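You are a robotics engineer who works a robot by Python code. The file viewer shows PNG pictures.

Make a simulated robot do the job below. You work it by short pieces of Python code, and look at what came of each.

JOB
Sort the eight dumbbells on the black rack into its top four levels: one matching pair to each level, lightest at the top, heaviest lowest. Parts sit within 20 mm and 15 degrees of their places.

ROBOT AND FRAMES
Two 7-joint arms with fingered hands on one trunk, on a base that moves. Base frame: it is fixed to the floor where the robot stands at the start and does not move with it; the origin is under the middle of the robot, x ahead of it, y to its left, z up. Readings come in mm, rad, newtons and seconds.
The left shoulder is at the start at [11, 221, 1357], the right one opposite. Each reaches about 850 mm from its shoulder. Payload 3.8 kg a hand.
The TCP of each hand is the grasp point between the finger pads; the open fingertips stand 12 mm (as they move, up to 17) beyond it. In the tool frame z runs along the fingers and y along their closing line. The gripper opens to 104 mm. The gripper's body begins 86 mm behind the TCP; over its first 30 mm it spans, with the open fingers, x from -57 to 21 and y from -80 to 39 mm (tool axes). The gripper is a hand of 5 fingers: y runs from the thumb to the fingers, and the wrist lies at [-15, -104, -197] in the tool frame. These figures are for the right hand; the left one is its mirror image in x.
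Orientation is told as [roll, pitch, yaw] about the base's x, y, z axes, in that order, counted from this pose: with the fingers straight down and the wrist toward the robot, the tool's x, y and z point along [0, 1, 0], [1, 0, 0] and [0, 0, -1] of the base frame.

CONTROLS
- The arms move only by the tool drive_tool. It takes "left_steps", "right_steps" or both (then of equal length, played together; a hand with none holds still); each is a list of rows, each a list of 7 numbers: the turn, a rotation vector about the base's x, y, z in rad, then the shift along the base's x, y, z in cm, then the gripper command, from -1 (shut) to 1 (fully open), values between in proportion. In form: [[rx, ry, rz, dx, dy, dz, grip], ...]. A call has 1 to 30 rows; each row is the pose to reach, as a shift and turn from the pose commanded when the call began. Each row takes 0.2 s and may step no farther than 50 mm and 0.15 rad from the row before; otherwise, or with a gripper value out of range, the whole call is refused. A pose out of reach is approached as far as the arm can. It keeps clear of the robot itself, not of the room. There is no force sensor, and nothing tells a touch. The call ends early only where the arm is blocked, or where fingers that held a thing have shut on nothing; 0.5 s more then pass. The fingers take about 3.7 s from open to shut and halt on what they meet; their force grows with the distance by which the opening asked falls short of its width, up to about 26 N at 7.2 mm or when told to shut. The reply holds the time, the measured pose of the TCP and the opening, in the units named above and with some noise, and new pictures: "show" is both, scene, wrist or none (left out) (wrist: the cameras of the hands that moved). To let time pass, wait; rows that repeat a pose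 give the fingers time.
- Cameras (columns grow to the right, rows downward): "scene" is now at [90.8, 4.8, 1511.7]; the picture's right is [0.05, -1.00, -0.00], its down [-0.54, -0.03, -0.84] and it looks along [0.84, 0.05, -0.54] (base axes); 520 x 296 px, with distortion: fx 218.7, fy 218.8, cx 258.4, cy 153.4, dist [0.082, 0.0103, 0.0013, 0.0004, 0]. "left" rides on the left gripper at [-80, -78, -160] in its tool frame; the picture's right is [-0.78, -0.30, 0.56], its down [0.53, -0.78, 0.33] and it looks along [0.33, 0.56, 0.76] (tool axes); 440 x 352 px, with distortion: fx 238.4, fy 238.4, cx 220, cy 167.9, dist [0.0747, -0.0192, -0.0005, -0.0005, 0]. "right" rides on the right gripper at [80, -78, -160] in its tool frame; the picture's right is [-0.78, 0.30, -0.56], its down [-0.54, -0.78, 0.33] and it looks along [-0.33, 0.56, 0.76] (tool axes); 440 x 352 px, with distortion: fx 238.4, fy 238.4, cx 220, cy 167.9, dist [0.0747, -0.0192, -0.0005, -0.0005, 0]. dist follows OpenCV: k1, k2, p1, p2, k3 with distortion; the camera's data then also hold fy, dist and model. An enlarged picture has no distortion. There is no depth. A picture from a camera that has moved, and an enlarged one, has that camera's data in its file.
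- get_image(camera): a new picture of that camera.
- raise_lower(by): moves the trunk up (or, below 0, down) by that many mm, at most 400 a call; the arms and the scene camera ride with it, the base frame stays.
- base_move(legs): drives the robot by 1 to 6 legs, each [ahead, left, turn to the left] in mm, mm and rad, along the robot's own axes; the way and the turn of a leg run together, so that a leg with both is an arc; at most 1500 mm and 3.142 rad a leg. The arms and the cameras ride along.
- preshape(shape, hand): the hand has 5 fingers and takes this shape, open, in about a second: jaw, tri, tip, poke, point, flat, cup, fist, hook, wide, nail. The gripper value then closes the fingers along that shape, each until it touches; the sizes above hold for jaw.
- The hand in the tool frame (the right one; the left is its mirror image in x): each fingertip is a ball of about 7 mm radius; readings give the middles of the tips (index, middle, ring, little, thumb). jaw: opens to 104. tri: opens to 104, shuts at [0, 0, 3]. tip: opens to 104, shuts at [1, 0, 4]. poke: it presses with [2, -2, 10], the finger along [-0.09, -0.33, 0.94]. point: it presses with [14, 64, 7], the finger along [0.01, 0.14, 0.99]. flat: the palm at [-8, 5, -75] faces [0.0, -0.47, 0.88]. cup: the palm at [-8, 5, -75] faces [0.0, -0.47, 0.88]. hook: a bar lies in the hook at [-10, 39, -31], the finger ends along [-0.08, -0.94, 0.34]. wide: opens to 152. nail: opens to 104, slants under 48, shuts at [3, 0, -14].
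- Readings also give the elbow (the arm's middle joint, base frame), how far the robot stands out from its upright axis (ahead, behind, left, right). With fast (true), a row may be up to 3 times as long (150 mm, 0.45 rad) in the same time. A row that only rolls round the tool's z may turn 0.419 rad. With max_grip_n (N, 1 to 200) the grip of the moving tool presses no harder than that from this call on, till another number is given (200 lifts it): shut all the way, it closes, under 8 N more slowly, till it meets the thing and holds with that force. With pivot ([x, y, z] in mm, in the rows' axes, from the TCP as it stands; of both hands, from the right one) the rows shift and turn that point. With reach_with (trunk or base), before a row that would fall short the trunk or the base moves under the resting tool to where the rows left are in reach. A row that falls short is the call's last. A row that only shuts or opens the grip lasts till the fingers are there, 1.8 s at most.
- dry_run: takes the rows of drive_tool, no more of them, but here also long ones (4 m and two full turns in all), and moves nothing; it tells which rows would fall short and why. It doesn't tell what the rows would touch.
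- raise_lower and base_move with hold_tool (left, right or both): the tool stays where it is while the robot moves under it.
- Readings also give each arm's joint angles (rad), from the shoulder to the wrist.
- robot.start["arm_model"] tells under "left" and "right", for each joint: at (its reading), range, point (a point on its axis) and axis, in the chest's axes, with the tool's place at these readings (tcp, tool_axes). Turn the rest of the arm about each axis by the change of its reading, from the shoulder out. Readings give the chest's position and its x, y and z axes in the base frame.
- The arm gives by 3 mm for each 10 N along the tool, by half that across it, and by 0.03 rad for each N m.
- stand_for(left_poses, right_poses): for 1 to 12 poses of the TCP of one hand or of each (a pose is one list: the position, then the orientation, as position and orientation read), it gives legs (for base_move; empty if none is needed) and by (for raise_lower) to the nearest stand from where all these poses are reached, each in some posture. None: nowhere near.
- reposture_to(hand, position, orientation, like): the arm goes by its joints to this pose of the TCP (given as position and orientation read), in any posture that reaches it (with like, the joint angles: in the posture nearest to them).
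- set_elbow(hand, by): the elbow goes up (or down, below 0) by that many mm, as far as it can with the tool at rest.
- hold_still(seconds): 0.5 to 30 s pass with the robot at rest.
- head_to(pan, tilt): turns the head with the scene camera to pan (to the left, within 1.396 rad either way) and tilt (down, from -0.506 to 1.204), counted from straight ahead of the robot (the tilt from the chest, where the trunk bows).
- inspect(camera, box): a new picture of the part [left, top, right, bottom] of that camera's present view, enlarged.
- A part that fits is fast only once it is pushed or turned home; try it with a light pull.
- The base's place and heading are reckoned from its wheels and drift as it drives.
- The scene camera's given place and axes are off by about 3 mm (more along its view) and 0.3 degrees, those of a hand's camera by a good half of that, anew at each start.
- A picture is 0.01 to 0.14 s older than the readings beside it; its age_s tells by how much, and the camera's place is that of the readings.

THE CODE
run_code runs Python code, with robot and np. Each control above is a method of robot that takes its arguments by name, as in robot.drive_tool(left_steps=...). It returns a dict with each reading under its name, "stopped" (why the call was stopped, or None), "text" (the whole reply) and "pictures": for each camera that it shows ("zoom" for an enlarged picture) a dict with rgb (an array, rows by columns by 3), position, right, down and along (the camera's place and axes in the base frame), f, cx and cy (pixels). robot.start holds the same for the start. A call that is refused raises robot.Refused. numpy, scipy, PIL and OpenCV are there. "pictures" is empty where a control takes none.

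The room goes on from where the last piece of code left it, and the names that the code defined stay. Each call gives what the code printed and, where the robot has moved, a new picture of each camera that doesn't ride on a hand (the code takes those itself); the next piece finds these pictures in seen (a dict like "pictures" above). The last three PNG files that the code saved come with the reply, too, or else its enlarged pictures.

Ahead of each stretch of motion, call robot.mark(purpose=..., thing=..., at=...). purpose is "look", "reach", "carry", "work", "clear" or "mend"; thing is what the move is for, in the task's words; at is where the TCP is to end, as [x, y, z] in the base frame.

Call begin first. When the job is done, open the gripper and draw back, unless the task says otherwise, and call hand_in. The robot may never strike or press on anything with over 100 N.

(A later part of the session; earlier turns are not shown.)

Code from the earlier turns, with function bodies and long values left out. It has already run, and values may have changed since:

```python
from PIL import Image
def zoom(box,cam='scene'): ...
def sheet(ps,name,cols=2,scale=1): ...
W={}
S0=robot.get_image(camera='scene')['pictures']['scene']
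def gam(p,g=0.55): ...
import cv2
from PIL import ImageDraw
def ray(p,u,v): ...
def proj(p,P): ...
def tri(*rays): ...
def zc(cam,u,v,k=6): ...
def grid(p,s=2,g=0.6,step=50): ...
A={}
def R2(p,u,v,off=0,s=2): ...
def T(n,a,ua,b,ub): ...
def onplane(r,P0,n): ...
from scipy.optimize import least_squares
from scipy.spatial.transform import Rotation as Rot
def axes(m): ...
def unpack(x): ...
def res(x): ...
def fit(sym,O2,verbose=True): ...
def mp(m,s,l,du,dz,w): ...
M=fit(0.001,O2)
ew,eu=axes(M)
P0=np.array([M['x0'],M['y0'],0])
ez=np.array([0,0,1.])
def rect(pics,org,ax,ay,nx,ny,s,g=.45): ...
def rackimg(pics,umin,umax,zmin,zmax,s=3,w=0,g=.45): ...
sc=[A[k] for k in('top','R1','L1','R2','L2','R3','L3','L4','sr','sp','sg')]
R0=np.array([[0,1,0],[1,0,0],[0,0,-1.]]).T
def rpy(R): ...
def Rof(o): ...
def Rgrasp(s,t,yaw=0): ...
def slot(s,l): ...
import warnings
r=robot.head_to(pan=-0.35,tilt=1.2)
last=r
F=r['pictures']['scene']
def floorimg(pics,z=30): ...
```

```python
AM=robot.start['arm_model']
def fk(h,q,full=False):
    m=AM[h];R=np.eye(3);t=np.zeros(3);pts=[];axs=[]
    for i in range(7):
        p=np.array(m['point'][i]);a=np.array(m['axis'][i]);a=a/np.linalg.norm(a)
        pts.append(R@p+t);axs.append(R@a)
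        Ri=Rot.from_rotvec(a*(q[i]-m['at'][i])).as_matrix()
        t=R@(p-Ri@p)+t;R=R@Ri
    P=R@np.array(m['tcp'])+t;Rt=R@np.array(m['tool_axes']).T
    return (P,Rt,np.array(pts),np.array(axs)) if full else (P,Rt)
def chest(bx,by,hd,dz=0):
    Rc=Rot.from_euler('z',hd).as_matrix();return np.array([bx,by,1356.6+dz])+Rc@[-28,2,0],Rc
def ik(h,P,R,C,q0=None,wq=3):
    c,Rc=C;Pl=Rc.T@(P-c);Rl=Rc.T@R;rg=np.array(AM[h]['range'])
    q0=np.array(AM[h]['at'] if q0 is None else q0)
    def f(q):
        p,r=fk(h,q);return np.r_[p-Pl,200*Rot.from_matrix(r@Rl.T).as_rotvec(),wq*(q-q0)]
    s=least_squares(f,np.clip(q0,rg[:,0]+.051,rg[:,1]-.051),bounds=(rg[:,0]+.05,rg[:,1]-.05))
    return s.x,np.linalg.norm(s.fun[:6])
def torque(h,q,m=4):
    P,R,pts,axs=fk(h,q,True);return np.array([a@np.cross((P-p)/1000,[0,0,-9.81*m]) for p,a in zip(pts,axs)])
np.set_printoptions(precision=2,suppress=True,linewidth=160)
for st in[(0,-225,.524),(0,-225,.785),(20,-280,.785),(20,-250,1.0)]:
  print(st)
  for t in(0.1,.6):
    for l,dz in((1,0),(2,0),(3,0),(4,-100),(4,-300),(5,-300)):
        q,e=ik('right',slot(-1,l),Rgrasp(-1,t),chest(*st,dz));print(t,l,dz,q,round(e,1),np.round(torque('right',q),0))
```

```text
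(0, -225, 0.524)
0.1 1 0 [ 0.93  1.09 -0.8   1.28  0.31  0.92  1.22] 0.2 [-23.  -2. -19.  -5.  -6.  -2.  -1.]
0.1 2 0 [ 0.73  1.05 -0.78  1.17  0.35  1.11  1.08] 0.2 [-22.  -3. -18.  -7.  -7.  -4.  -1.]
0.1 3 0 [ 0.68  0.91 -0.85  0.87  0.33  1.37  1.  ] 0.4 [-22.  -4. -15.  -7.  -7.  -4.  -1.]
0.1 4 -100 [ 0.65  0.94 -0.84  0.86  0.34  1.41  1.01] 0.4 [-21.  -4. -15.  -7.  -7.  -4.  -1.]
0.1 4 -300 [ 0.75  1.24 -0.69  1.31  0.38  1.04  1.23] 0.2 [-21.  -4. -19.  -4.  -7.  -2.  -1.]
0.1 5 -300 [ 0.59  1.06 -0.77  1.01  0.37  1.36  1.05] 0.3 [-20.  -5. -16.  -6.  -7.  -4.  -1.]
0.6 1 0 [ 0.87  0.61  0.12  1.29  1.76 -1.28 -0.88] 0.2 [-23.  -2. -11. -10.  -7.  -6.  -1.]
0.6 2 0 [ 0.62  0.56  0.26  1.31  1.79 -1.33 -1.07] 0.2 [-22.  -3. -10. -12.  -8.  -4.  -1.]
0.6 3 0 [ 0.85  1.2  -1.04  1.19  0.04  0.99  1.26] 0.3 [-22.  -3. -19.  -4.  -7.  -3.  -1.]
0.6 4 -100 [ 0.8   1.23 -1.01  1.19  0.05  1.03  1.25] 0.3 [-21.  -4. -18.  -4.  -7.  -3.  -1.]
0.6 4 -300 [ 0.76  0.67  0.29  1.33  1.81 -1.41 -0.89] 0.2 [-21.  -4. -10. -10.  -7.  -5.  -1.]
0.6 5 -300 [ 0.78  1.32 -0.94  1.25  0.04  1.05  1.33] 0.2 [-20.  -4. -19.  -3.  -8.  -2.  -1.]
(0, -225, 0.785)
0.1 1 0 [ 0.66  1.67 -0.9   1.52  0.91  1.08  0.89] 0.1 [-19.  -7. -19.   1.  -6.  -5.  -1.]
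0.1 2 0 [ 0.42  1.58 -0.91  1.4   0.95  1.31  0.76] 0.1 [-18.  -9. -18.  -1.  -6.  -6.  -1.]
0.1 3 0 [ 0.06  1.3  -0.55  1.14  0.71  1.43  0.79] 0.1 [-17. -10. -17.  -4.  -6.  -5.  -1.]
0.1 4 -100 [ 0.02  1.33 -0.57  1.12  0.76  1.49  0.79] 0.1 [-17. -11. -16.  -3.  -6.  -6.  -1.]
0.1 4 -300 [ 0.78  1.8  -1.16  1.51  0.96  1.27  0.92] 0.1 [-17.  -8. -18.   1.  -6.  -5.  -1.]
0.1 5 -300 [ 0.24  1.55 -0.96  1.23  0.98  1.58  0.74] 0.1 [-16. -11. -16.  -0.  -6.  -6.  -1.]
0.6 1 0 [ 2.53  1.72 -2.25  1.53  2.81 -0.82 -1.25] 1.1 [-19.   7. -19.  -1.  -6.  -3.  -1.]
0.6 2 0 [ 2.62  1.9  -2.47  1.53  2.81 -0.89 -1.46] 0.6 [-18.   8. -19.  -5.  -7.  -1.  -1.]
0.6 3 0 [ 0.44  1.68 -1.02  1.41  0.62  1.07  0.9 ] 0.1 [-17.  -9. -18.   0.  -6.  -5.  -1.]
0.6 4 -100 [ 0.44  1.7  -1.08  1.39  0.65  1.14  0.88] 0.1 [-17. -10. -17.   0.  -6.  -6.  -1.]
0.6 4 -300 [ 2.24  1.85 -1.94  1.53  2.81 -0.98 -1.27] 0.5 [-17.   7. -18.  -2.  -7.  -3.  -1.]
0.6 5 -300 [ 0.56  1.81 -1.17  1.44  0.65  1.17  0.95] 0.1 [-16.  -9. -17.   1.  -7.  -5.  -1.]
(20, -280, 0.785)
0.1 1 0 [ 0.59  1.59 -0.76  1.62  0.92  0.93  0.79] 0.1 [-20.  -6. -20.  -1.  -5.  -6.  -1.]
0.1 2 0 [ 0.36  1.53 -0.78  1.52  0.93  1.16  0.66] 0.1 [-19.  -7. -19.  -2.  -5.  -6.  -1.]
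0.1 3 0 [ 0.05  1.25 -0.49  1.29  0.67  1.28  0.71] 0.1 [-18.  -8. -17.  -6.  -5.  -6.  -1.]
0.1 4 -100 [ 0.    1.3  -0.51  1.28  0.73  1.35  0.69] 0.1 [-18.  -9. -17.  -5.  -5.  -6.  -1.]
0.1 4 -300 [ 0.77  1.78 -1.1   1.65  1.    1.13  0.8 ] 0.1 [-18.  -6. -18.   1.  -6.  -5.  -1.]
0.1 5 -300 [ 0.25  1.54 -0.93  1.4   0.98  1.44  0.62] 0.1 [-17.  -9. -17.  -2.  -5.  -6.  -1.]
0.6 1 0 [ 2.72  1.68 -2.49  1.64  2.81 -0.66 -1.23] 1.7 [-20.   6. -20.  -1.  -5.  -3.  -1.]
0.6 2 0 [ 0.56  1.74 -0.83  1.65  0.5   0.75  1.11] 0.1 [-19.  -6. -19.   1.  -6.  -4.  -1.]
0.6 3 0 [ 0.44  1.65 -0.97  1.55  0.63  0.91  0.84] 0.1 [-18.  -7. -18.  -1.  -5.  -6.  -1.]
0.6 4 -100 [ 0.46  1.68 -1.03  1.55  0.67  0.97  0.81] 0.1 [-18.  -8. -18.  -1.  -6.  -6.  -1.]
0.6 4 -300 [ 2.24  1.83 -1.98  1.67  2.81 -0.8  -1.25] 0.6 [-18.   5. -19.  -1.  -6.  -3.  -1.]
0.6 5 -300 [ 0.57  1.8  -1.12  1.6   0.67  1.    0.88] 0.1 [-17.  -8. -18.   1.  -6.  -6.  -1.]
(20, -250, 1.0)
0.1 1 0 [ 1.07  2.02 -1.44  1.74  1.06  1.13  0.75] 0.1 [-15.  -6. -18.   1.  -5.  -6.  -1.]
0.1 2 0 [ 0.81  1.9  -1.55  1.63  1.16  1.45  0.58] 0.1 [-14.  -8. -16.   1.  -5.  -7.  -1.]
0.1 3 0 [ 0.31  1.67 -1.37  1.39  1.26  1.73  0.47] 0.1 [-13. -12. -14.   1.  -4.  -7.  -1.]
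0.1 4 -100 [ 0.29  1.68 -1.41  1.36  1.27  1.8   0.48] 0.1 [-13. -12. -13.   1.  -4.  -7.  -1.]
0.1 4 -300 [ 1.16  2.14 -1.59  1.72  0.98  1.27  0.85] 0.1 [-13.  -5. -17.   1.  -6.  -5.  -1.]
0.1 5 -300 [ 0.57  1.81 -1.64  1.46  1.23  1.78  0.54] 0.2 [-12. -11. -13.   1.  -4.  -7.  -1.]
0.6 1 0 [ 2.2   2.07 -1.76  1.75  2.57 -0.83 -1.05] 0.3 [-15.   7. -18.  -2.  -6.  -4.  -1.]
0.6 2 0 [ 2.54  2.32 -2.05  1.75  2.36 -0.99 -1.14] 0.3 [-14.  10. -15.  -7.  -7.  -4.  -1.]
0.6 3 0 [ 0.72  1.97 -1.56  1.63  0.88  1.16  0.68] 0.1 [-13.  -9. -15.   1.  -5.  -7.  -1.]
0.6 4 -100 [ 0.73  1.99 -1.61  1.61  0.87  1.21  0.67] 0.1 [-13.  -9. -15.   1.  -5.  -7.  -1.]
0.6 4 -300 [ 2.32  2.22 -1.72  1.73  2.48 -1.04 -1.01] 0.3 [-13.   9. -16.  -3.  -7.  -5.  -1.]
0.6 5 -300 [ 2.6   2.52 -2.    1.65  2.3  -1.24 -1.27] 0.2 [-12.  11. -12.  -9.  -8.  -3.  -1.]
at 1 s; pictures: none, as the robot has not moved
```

```python
# cradle centres (|u|, z) read off the rectified picture
CC={(-1,1):(80,1385),(-1,2):(105,1281.5),(-1,3):(128.5,1177),(-1,4):(150,1072.5),(-1,5):(174,913),(-1,6):(200,768),
    (1,1):(80,1376.5),(1,2):(104,1289.5),(1,3):(131,1187),(1,4):(153.5,1076.5),(1,5):(173.5,918),(1,6):(200,775)}
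COR={(-1,1):(121,1347),(-1,2):(146,1238),(-1,3):(169,1129),(-1,4):(191,1015),(-1,5):(215,860),(-1,6):(240,715),
     (1,1):(121,1339),(1,2):(146,1243),(1,3):(172,1136),(1,4):(195,1018),(1,5):(215,865),(1,6):(240,720)}
def profile(s):
    pts=[(0,1475),(62,1475),(64,1437),(52,1413)]
    for l in range(1,7):
        u,z=CC[s,l]
        if l>1: pts.append((u-25,z+(27 if l<3 else 30)))
        pts+=[(u-24,z+8),(u-22,z+4)]+[(u-22*np.cos(a),z-22*np.sin(a)) for a in np.linspace(0,np.pi,13)]+[(u+22,z+7),(u+27,z+12),(u+32,z+12.5),(u+38,z+8)]
        pts+=[(u+38+10*np.cos(a),z-3+10*np.sin(a)) for a in np.linspace(1.4,-1.3,7)]+[COR[s,l]]
    pts+=[(140,715),(3,1440)]
    return np.array(pts,float)
PROF={s:profile(s) for s in(1,-1)}
def sdpoly(Q,V):
    a=V;b=np.roll(V,-1,0);e=b-a;w=Q[:,None,:]-a[None]
    t=np.clip((w*e).sum(2)/(e*e).sum(1),0,1);d=np.linalg.norm(w-t[...,None]*e,axis=2).min(1)
    c=((a[:,1]>Q[:,1:2])!=(b[:,1]>Q[:,1:2]))&(Q[:,0:1]<a[:,0]+(Q[:,1:2]-a[:,1])*e[:,0]/np.where(e[:,1]==0,1e-9,e[:,1]))
    return np.where(c.sum(1)%2==1,-d,d)
def ext(d2,dw): return np.minimum(np.maximum(d2,dw),0)+np.hypot(np.maximum(d2,0),np.maximum(dw,0))
DB={'orange':dict(r=13,R=25,L=155,hl=36),'red':dict(r=14.5,R=31,L=178,hl=44),'green':dict(r=16,R=37,L=200,hl=52),'purple':dict(r=17,R=41,L=216,hl=58)}
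occ={(1,1):'red',(1,2):'orange',(1,3):'purple',(1,5):'green',(-1,2):'green',(-1,3):'orange',(-1,4):'red',(-1,5):'purple'}
WC=35.5
def torack(P): P=np.atleast_2d(P)-P0;return np.stack([P@ew,P@eu,P[:,2]],1)
def fromrack(w,u,z): return P0+ew*w+eu*u+ez*z
def hexv(R): return np.array([(1.04*R*np.cos(a),1.04*R*np.sin(a)) for a in np.arange(6)*np.pi/3])
def sdf(P,skip=()):
    Q=torack(P);dw=np.abs(np.abs(Q[:,0]-WC)-30.25)-5.3;d=np.full(len(Q),1e9)
    for s in(1,-1): d=np.minimum(d,ext(sdpoly(Q[:,1:]*[s,1],PROF[s]),dw))
    for (s,l),n in occ.items():
        if (s,l) in skip: continue
        b=DB[n];q=Q[:,1:]-[s*CC[s,l][0],CC[s,l][1]-22+b['r']];aw=np.abs(Q[:,0]-WC)
        d=np.minimum(d,ext(np.linalg.norm(q,axis=1)-b['r'],aw-b['L']/2))
        d=np.minimum(d,ext(sdpoly(q,hexv(b['R'])),np.abs(aw-b['L']/2+b['hl']/2)-b['hl']/2))
    return d
def chain(ps,n=5):
    ps=np.array(ps,float);return np.vstack([np.linspace(ps[i],ps[i+1],n) for i in range(len(ps)-1)])
BODY=np.vstack([chain([[x,22,-72,18],[x*.6-6,-45,-130,24]]) for x in(5,-17,-40)]+[chain([[-15,-50,-130,36],[-15,-104,-197,48]]),chain([[80,-78,-160,24],[0,-85,-175,14]])])
JAW=np.vstack([BODY]+[chain([[x0,31,-59,10],[(x0+x1)/2,60,-35,10],[x1,66,-12,8],[x1,59,3,7]]) for x0,x1 in((14,6),(-7,-11),(-28,-28),(-48,-43))]+[chain([[3,-35,-105,18],[0,-55,-50,12],[0,-60,-20,9],[0,-59,2,7]])])
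def handpts(h,P,R,H):
    X=H[:,:3]*([-1,1,1] if h=='left' else [1,1,1]);return P+X@R.T
def clear(h,P,R,H=JAW,skip=()):
    d=sdf(handpts(h,P,R,H),skip)-H[:,3];i=d.argmin();return round(float(d[i]),1),H[i,:3].round(0)
def seat(s,l,n,w=WC): return fromrack(w,s*CC[s,l][0],CC[s,l][1]-22+DB[n]['r'])
ST=(0,-225,.524);C0=chest(-1.8,-1.7,.002);C1=chest(*ST)
Rg=Rgrasp(-1,.5);Pg=seat(-1,3,'orange')-Rg[:,2]*110
qg,e=ik('right',Pg,Rg,C1,[.8,1.1,-.9,1.2,.2,1.,1.2]);print(qg,e,Pg)
q0=np.array(last['right_joint angles']);ql=np.array(last['left_joint angles'])
for a in np.linspace(0,1,11):
    p,R=fk('right',q0+(qg-q0)*a);print(round(a,1),C0[0]+C0[1]@p,clear('right',C0[0]+C0[1]@p,C0[1]@R))
for a in np.linspace(0,1,6):
    C=chest(*(np.array(ST)*a))
    for h,q in(('right',qg),('left',ql)):
        p,R=fk(h,q);print(h,C[0]+C[1]@p,clear(h,C[0]+C[1]@p,C[1]@R))
```

```text
[ 0.7   1.38 -0.94  1.19  0.22  1.2   1.23] 0.013138331344851708 [ 643.95 -336.21 1220.74]
0.0 [ 517.2  -295.12  981.78] (7.5, array([ 13.,  38., -53.]))
0.1 [ 554.56 -314.19 1000.97] (0.8, array([ 10.,  60., -35.]))
0.2 [ 584.42 -332.85 1026.09] (13.2, array([ 10.,  60., -35.]))
0.3 [ 605.61 -349.91 1055.22] (28.0, array([ 6., 59.,  3.]))
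0.4 [ 617.43 -364.6  1086.23] (56.6, array([ 6., 59.,  3.]))
0.5 [ 619.65 -376.66 1117.04] (69.3, array([ 6., 59.,  3.]))
0.6 [ 612.43 -386.33 1145.79] (78.5, array([ 6., 59.,  3.]))
0.7 [ 596.22 -394.32 1171.07] (93.7, array([ 6., 59.,  3.]))
0.8 [ 571.7  -401.66 1192.03] (110.8, array([ 6., 59.,  3.]))
0.9 [ 539.66 -409.55 1208.44] (132.7, array([ 6., 59.,  3.]))
1.0 [ 500.96 -419.18 1220.74] (148.1, array([ 6., 59.,  3.]))
right [ 501.92 -418.48 1220.74] (147.2, array([ 6., 59.,  3.]))
left [483.97 116.43 983.32] (65.0, array([ 6., 59.,  3.]))
right [ 542.94 -408.68 1220.74] (128.9, array([ 6., 59.,  3.]))
left [469.14 121.42 983.32] (80.6, array([ 6., 61., -1.]))
right [ 578.01 -394.89 1220.74] (102.8, array([ 6., 59.,  3.]))
left [449.15 124.58 983.32] (101.1, array([ 6., 62., -4.]))
right [ 606.73 -377.75 1220.74] (80.2, array([ 6., 59.,  3.]))
left [424.24 125.39 983.32] (125.8, array([  6.,  66., -12.]))
right [ 628.8  -357.95 1220.74] (58.6, array([ 6., 59.,  3.]))
left [394.68 123.34 983.32] (154.9, array([  6.,  66., -12.]))
right [ 643.96 -336.2  1220.74] (34.9, array([-28.,  59.,   3.]))
left [360.78 117.96 983.32] (188.4, array([  6.,  66., -12.]))
at 1 s; pictures: none, as the robot has not moved
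```

```python
from scipy.spatial.transform import Slerp
def pose(h,r=None):
    r=r or last;return np.array(r[h+'_position'],float),Rof(r[h+'_orientation'])
CMD={h:pose(h) for h in('left','right')};GR={'left':1.,'right':1.}
def brief(r,h):
    print('t',r['time'],'stopped',r['stopped'],'pos',r[h+'_position'],'rack',torack(np.array(r[h+'_position']))[0],'open',r[h+'_opening'],'q',r[h+'_joint angles'])
    P,R=pose(h,r);print('  err',P-CMD[h][0],np.round(1000*Rot.from_matrix(R@CMD[h][1].T).as_rotvec(),0),'tips',r[h+'_fingertips'])
def rows_for(h,poses):
    P,R=CMD[h];return [[float(v) for v in list(Rot.from_matrix(r@R.T).as_rotvec())+list((p-P)/10)+[g]] for p,r,g in poses]
def seg(a,b,step=40,rs=.12,n=None):
    (p0,r0,g0),(p1,r1,g1)=a,b;rv=Rot.from_matrix(r1@r0.T).as_rotvec()
    n=n or int(max(1,np.ceil(np.linalg.norm(p1-p0)/step),np.ceil(np.linalg.norm(rv)/rs)))
    return [(p0+(p1-p0)*k/n,Rot.from_rotvec(rv*k/n).as_matrix()@r0,g0+(g1-g0)*k/n) for k in range(1,n+1)]
def cur(h): return (CMD[h][0],CMD[h][1],GR[h])
def drive(h,poses,**kw):
    global last
    r=robot.drive_tool(**{h+'_steps':rows_for(h,poses)},**kw);last=r
    CMD[h]=poses[-1][:2];GR[h]=poses[-1][2];brief(r,h)
    if r['stopped']: print(r['text']);CMD[h]=pose(h)
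    return r
def L(x): return [float(v) for v in x]
robot.mark(purpose='reach',thing='orange 1 kg dumbbell, right side level 3',at=L(seat(-1,3,'orange')))
p,R=fk('right',q0+(qg-q0)*.25);P1=np.array([525,-375,1040.])
ps=seg(cur('right'),(P1,C0[1]@R,1.));print([clear('right',p,r)[0] for p,r,g in ps])
drive('right',ps)
p,R=fk('right',qg);Pt=C0[0]+C0[1]@p;Rt=C0[1]@R
last=robot.reposture_to(hand='right',position=L(Pt),orientation=L(rpy(Rt)),like=L(qg));CMD['right']=(Pt,Rt);brief(last,'right')
last=robot.preshape(shape='tri',hand='right');brief(last,'right')
def leg(to):
    x,y,hd=last['robot x, y, heading'];th=to[2]-hd;d=Rot.from_euler('z',-hd).apply([to[0]-x,to[1]-y,0])[:2]
    V=np.eye(2) if abs(th)<1e-6 else np.array([[np.sin(th),np.cos(th)-1],[1-np.cos(th),np.sin(th)]])/th
    return L(np.linalg.solve(V,d))+[float(th)]
print(leg(ST))
```

```text
[18.5, 35.1, 48.4, 65.2]
t 2.7 stopped None pos [523.1, -375.0, 1039.7] rack [ -78.82 -280.19 1039.7 ] open 103.7 q [0.12, 1.312, -0.485, 1.815, 0.433, -0.332, 1.005]
  err [-1.9  0.  -0.3] [-2. -0.  5.] tips [[6.8, 58.0, 3.1], [-11.2, 58.9, 3.6], [-28.0, 59.1, 0.0], [-43.0, 56.9, -19.0], [0.5, -58.6, 1.7]]
t 5.1 stopped None pos [499.3, -419.5, 1221.0] rack [ -96.23 -327.55 1221.  ] open 103.8 q [0.668, 1.382, -0.888, 1.199, 0.202, 1.196, 1.237]
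  err [-1.66 -0.32  0.26] [ 1.  2. -4.] tips [[6.8, 58.0, 3.1], [-11.2, 58.9, 3.6], [-28.0, 59.1, 0.0], [-43.0, 56.9, -19.0], [0.5, -58.6, 1.7]]
t 6.0 stopped None pos [499.5, -419.1, 1220.8] rack [ -96.08 -327.13 1220.8 ] open 102.2 q [0.668, 1.382, -0.888, 1.199, 0.202, 1.194, 1.239]
  err [-1.46  0.08  0.06] [ 4.  1. -3.] tips [[7.1, 57.3, 4.0], [-8.8, 59.4, 4.4], [-25.2, -8.5, -49.8], [-37.6, -8.8, -56.4], [0.5, -58.6, 1.7]]
[-56.95959839395016, -218.56266744018177, 0.522]
at 6 s; pictures: scene
```

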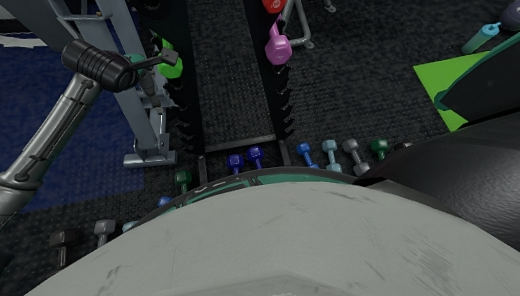

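```python
def sync():
    for h in('left','right'): CMD[h]=pose(h)
last=robot.base_move(legs=[leg(ST)]);print(last['stopped'],last['robot x, y, heading'])
last=robot.head_to(pan=-0.72,tilt=0.55);print(last['text']);sync()
S1=last['pictures']['scene']
def zat(P,k=4,cam='scene'):
    p=robot.get_image(camera=cam)['pictures'][cam];u,v=proj(p,P)[0];return zc(cam,u,v,k)
P,R=pose('right')
z1=zat(P+R@[0,0,-40],4);w1=robot.get_image(camera='right')['pictures']['right']
sheet([grid(z1)],'a.png',1);sheet([grid(w1)],'b.png',1)
```

```text
None [-1.3, -223.6, 0.52]
time: 10.1
left_position: [359.7, 116.5, 979.7]
left_orientation: [0.001, 0.0, 0.522]
left_opening: 103.6
left_shape: jaw
left_fingertips: [[-5.9, 58.2, 1.8], [11.4, 59.0, 3.5], [28.2, 60.1, -0.1], [43.3, 57.0, -19.3], [0.3, -58.5, 2.6]]
left_joint angles: [0.442, 0.541, -0.757, 1.868, 0.232, -1.34, 0.824]
left_elbow: [-54.2, 155.7, 1132.0]
right_position: [642.6, -337.5, 1221.3]
right_orientation: [0.008, -1.071, 1.422]
right_opening: 102.2
right_shape: tri
right_fingertips: [[7.1, 57.3, 4.0], [-8.8, 59.4, 4.4], [-24.4, -6.6, -54.9], [-36.7, -8.0, -62.8], [0.4, -60.2, 2.4]]
right_joint angles: [0.668, 1.382, -0.888, 1.201, 0.204, 1.194, 1.237]
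right_elbow: [313.6, -624.4, 1307.1]
trunk travel left (down, up): [-426.0, 30.0]
robot x, y, heading: [-1.4, -223.4, 0.52]
stands out: [557.0, 372.0, 430.0, 664.0]
chest position: [-25.6, -237.6, 1356.4]
chest axes: [[0.8671, 0.4982, -0.0032], [-0.4982, 0.8671, 0.0001], [0.0029, 0.0015, 1.0]]
head pan, tilt: [-0.719, 0.55]
at 10 s; pictures: scene, a.png, b.png
```

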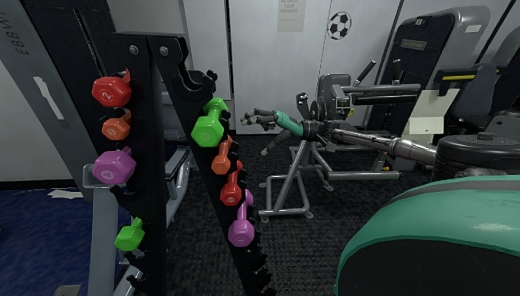

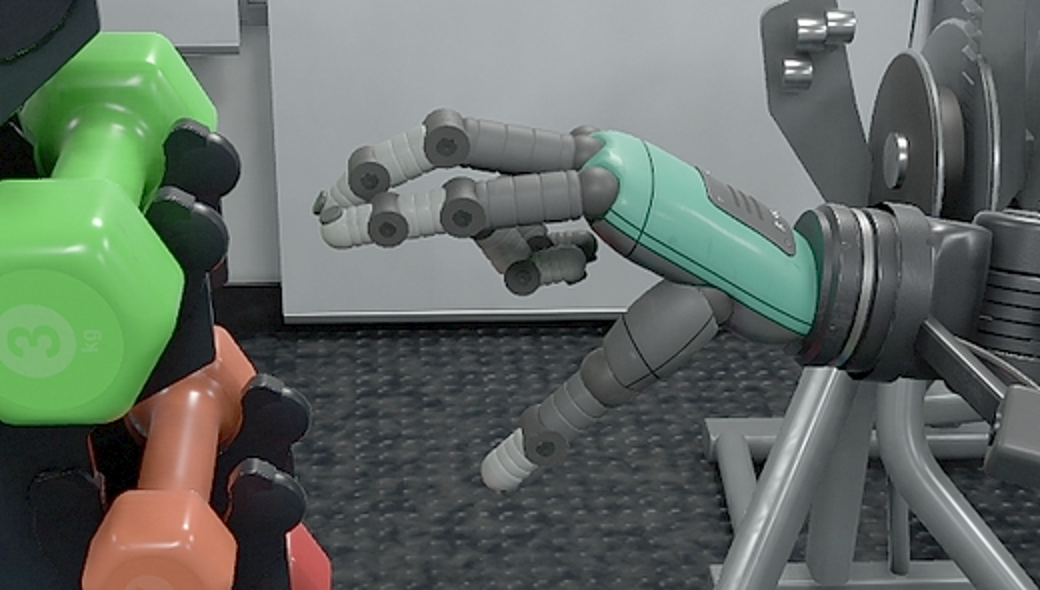

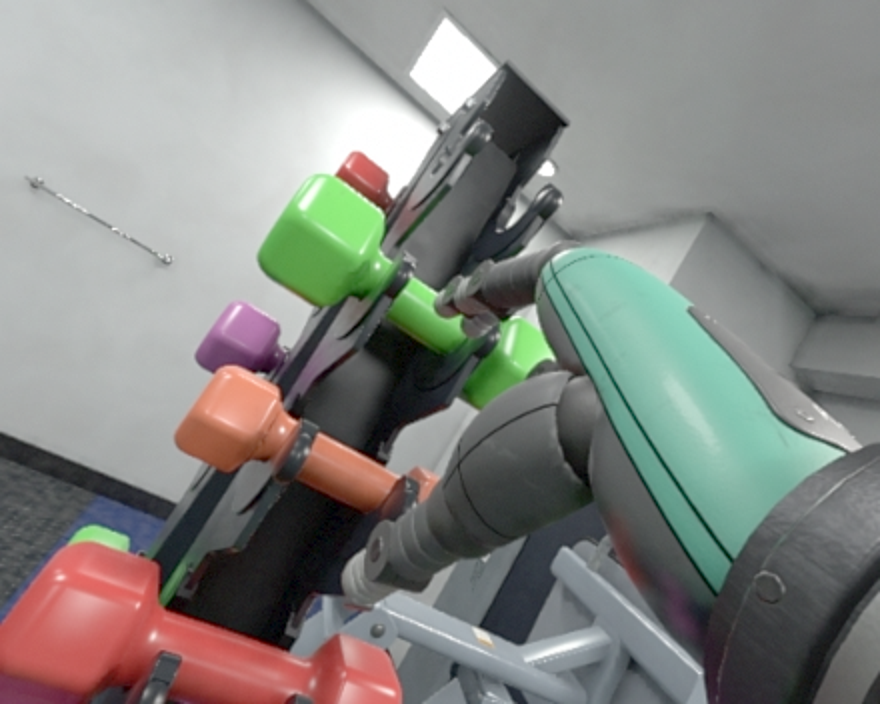

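```python
B={}
B['hand']=zat(P+R@[0,5,-45],6)
def toolimg(pic,P,R,x,s=5):
    im=Image.fromarray(rect([pic],P+R@[x,90,30],-R[:,2],-R[:,1],170*s,170*s,s,.6));d=ImageDraw.Draw(im,'RGBA')
    for z in range(-140,31,10): d.line([((30-z)*s,0),((30-z)*s,im.height)],fill=(255,255,0,50));d.text(((30-z)*s+2,2),str(z),fill=(255,0,0))
    for y in range(-80,91,10): d.line([(0,(90-y)*s),(im.width,(90-y)*s)],fill=(255,255,0,50));d.text((2,(90-y)*s),str(y),fill=(255,0,0))
    return np.array(im)
sheet([toolimg(B['hand'],P,R,8),toolimg(B['hand'],P,R,-18)],'a.png')
B['wo']=zc('right',160,215,2.4);B['wg']=zc('right',200,135,2.4);B['wt']=zc('right',245,75,3.5);B['wr']=zc('right',105,290,2.1)
sheet([grid(B['wo'],g=.5),grid(B['wg'],g=.5)],'b.png');sheet([grid(B['wt'],g=.5),grid(B['wr'],g=.5)],'c.png')
```

```text
at 10 s; pictures: a.png, b.png, c.png
```

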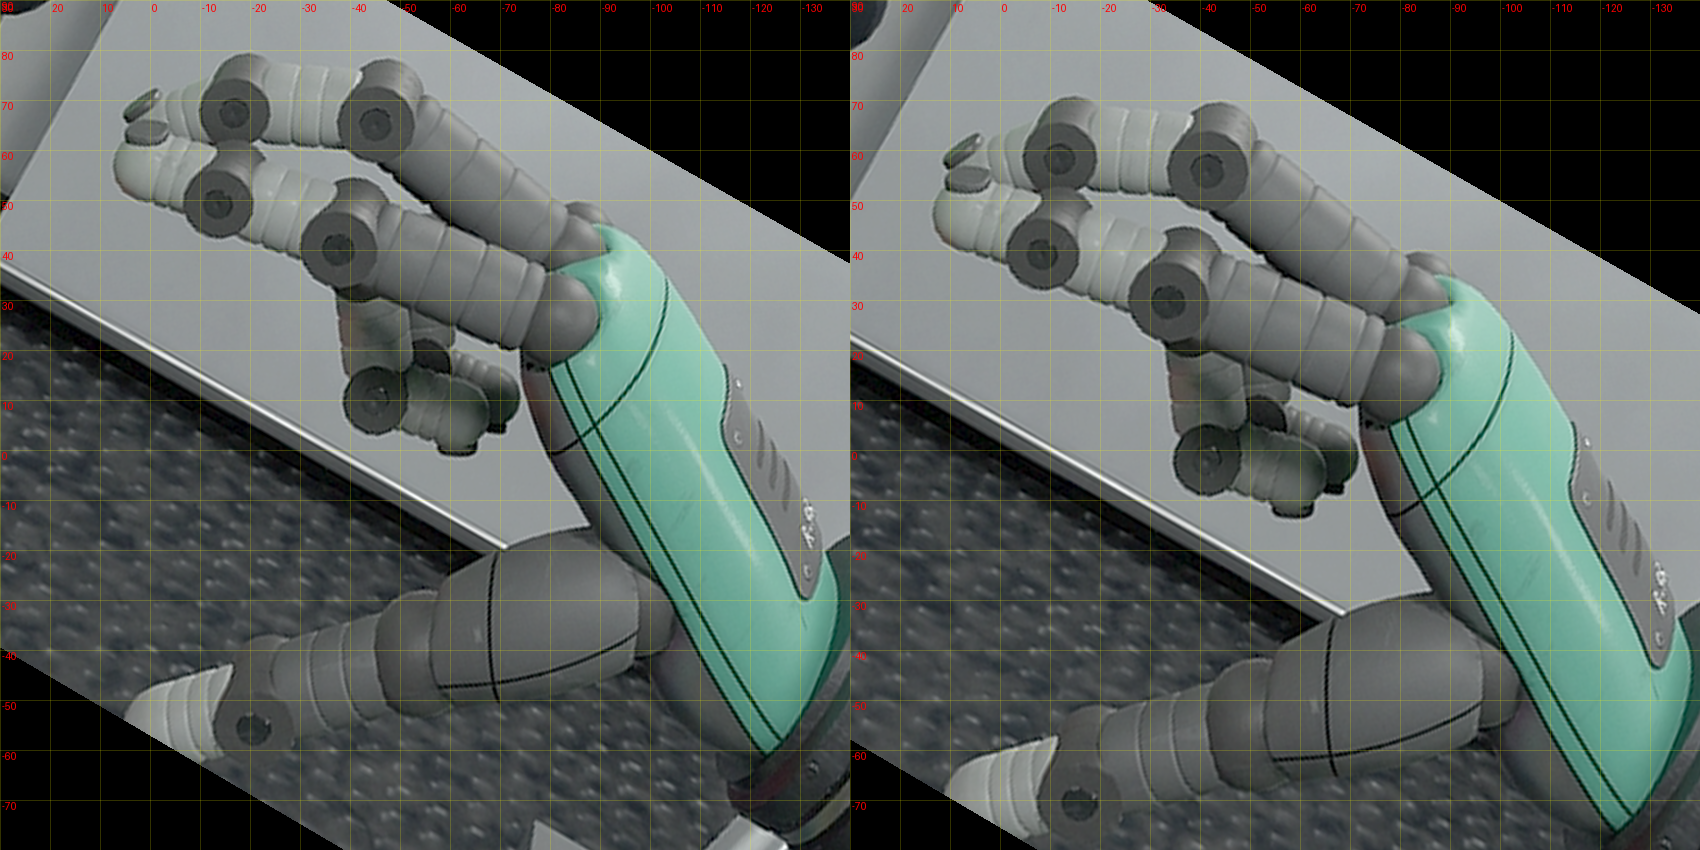

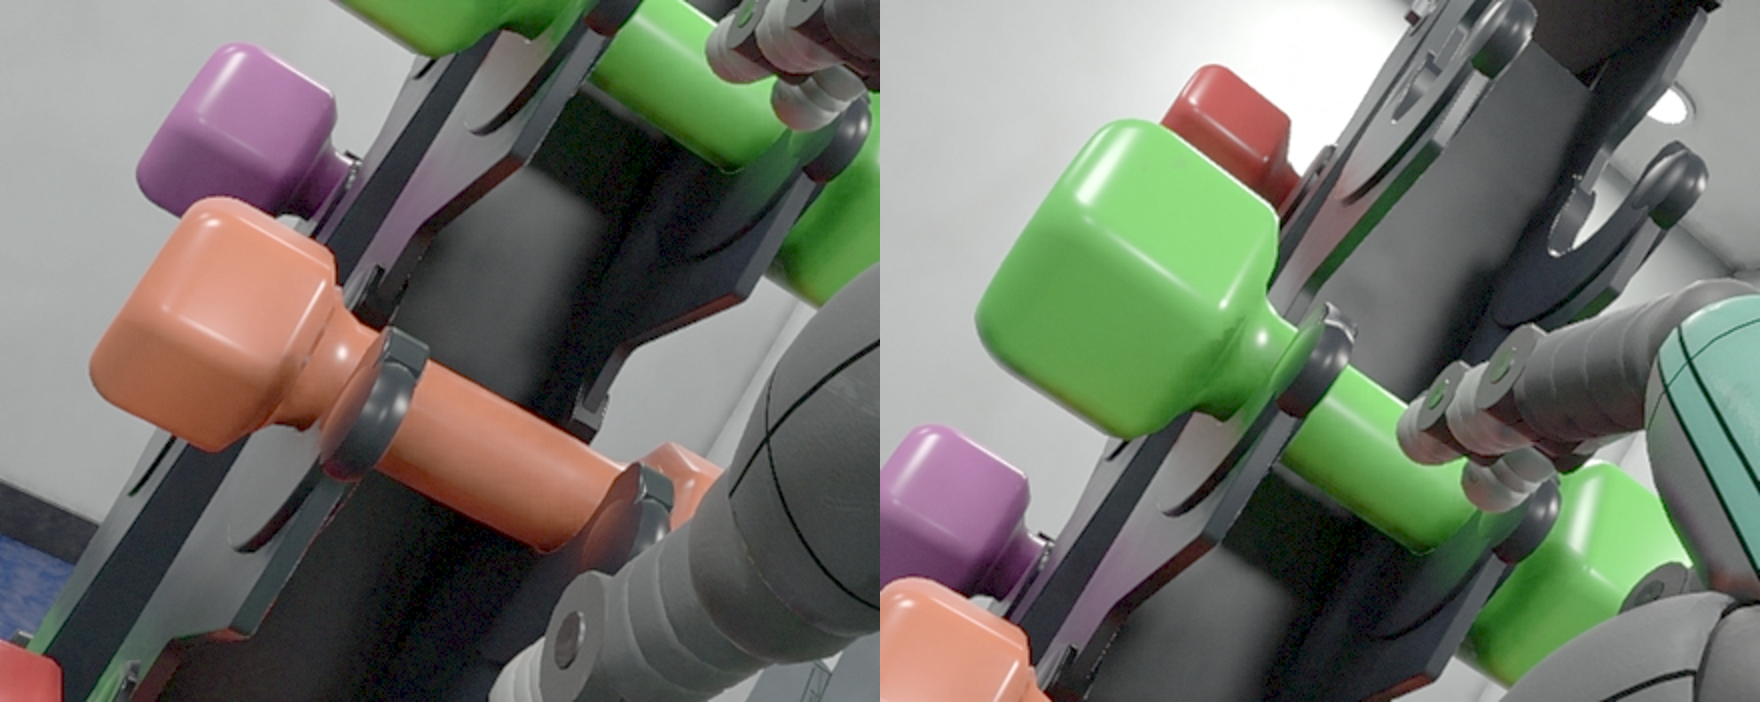

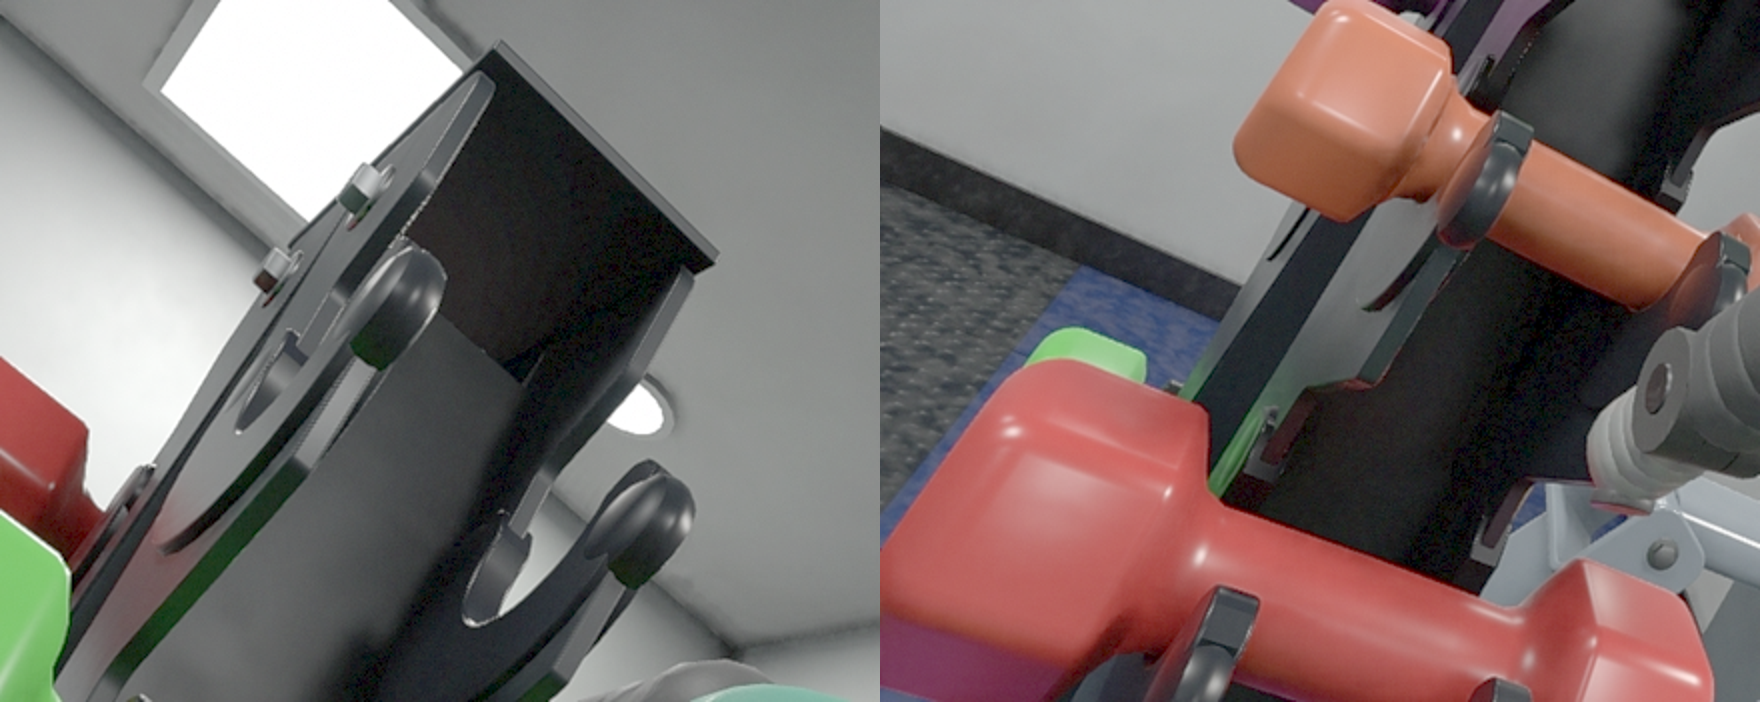

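```python
B['s1']=zat(fromrack(20,-80,1410),5);B['s2']=zat(fromrack(10,-125,1230),5);B['s3']=zat(fromrack(10,-150,1110),5)
sheet([grid(B['s1'],g=.45),grid(B['s2'],g=.45)],'a.png',1);sheet([grid(B['s3'],g=.45)],'b.png',1)
def overlay(p,s=2,g=.5,sides=(1,-1),dbs=True):
    im=Image.fromarray(grid(p,s,g));d=ImageDraw.Draw(im,'RGBA')
    def poly(X,col):
        X=chain(X,6);Q=X-p['position'];ok=(Q@p['along'])/np.linalg.norm(Q,axis=1)>.55;uv=(proj(p,X)+.5)*s-.5
        for i in range(len(X)-1):
            if ok[i] and ok[i+1]: d.line([tuple(uv[i]),tuple(uv[i+1])],fill=col)
    for sd in sides:
        for w,col in((PW[0],(255,255,0,200)),(PW[1],(0,255,255,200))):
            poly([fromrack(w,sd*u,z) for u,z in PROF[sd]],col)
    return np.array(im)
PW=[3,63.5]
sheet([overlay(B['wo'],sides=(-1,)),overlay(B['wt'],sides=(-1,))],'c.png')
```

```text
at 10 s; pictures: a.png, b.png, c.png
```

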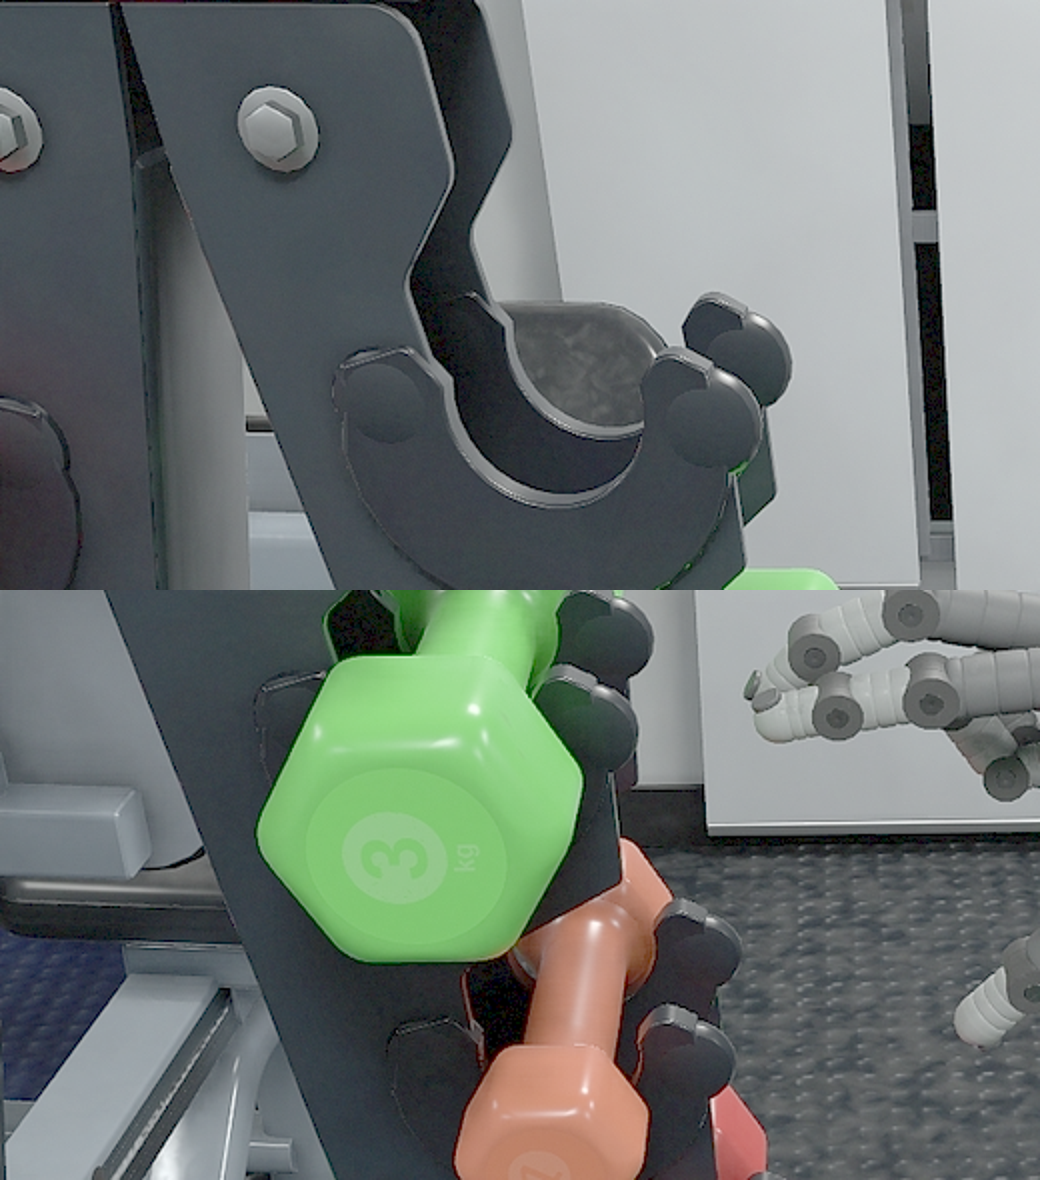

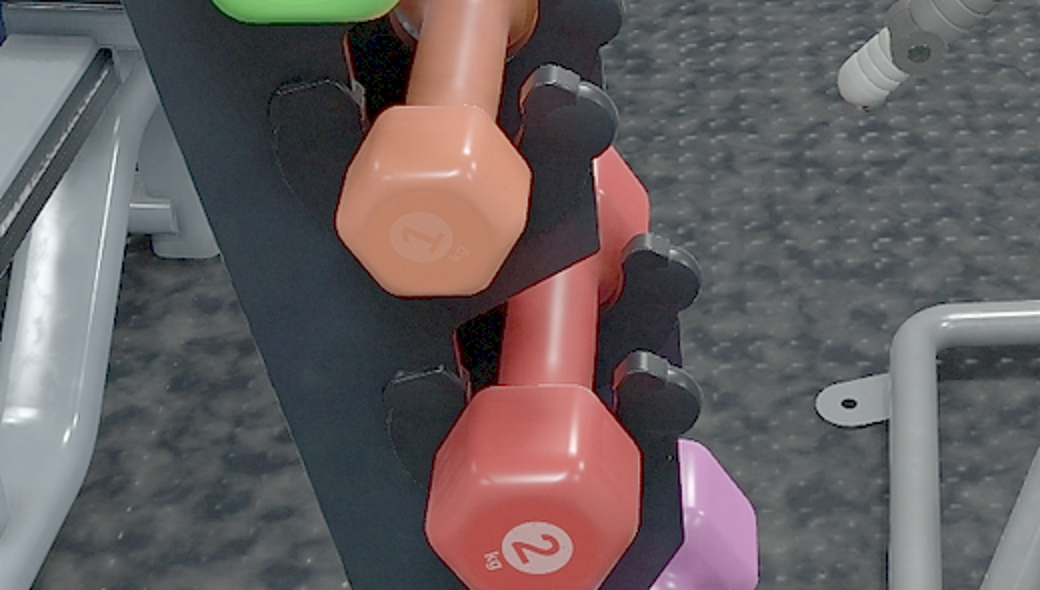

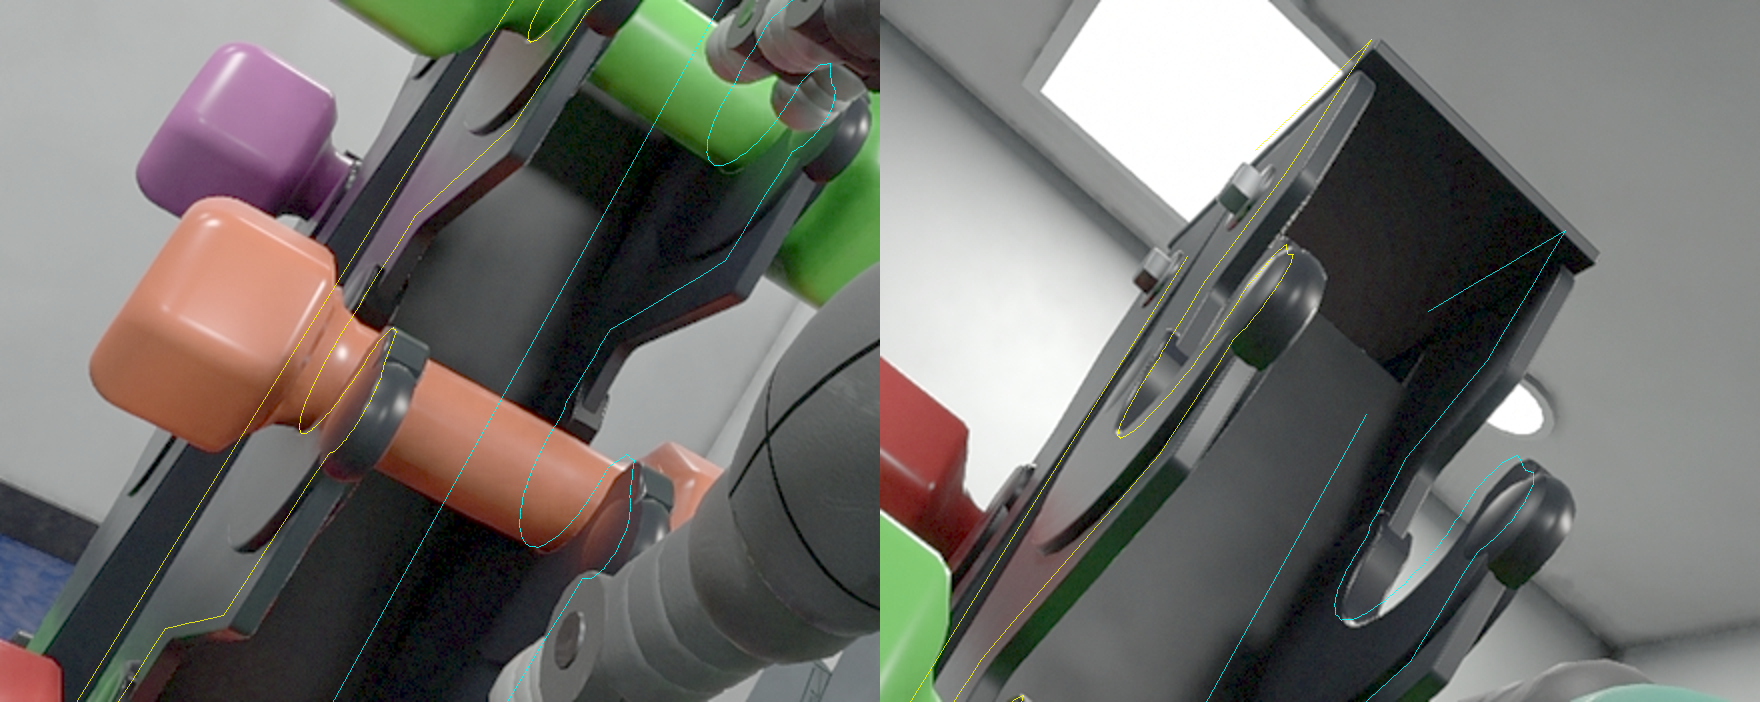

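```python
def TT(n,*o):
    P,e=tri(*[R2(*x) for x in o]);print(n,torack(P)[0],np.round(e,1));return P
TT('R1 c front',(B['s1'],745,562),(B['wt'],292,457))
TT('R1 c front',(B['s1'],745,562),(B['wg'],1427-880,140))
TT('R1 c front S0',(A['R1'],707,997,590),(B['wt'],292,457))
TT('R1 c S0S1',(A['R1'],707,997,590),(B['s1'],745,562))
TT('R2 c front',(B['s2'],620,885,590),(B['wo'],510,152))
TT('R3 c front',(B['s3'],598,249),(B['wo'],228,626))
TT('R3 tip front f',(B['s3'],553,77),(B['wo'],388,327))
TT('R3 tip front b',(B['s3'],558,65),(B['wo'],430,345))
TT('R3 tip back f',(B['s2'],688,909,590),(B['wo'],640,462))
TT('R3 tip back b',(B['s2'],691,898,590),(B['wo'],673,481))
TT('R4 tip front f',(B['s3'],643,364),(B['wr'],1217-880,587))
TT('R4 tip front b',(B['s3'],645,351),(B['wr'],1261-880,597))
TT('R4 tip back f',(B['s3'],648,245),(B['wr'],1487-880,678))
TT('R4 tip back b',(B['s3'],650,234),(B['wr'],1528-880,688))
TT('R1 tip back',(B['s1'],715,296),(B['wt'],648,459))
TT('top corner',(A['top'],893,170),(B['wt'],499,40));TT('top corner b',(A['top'],826,143),(B['wt'],720,256))
def tipsover(p,h,s=2,r=None):
    r=r or last
    im=Image.fromarray(grid(p,s,.6));d=ImageDraw.Draw(im);P,R=pose(h,r)
    for t in r[h+'_fingertips']:
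        X=P+R@t;u,v=(proj(p,X)[0]+.5)*s-.5;rr=7*s*p['f']/((X-p['position'])@p['along']);d.ellipse([u-rr,v-rr,u+rr,v+rr],outline=(255,0,0))
    return np.array(im)
B['f1']=zc('right',235,155,6);B['f2']=zc('right',185,285,6);B['f3']=zat(P+R@[0,0,-10],5)
sheet([tipsover(B['f1'],'right'),tipsover(B['f2'],'right')],'a.png');sheet([tipsover(B['f3'],'right')],'b.png',1)
```

```text
R1 c front [   4.76 -127.04 1347.65] [2. 2.]
R1 c front [   4.21 -126.91 1347.37] [2.5 2.5]
R1 c front S0 [   4.69 -122.87 1347.12] [0.2 0.2]
R1 c S0S1 [  17.06 -126.14 1344.52] [1.2 1.2]
R2 c front [   3.97 -154.36 1232.95] [0.4 0.4]
R3 c front [   3.64 -175.32 1130.84] [0.5 0.5]
R3 tip front f [   0.62 -165.8  1191.49] [1.3 1.3]
R3 tip front b [   9.02 -166.78 1191.56] [0.2 0.2]
R3 tip back f [  61.9  -168.48 1192.39] [1.4 1.4]
R3 tip back b [  70.51 -169.08 1191.97] [1. 1.]
R4 tip front f [   0.39 -187.01 1089.96] [0.3 0.3]
R4 tip front b [   8.31 -187.19 1089.9 ] [0.8 0.8]
R4 tip back f [  59.78 -188.39 1091.04] [0.7 0.7]
R4 tip back b [  68.68 -188.65 1090.65] [0.6 0.6]
R1 tip back [  64.75 -117.33 1397.97] [2.4 2.4]
top corner [   3.76  -65.44 1473.51] [0.1 0.1]
top corner b [  72.85  -64.64 1473.82] [0.8 0.8]
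at 10 s; pictures: a.png, b.png
```

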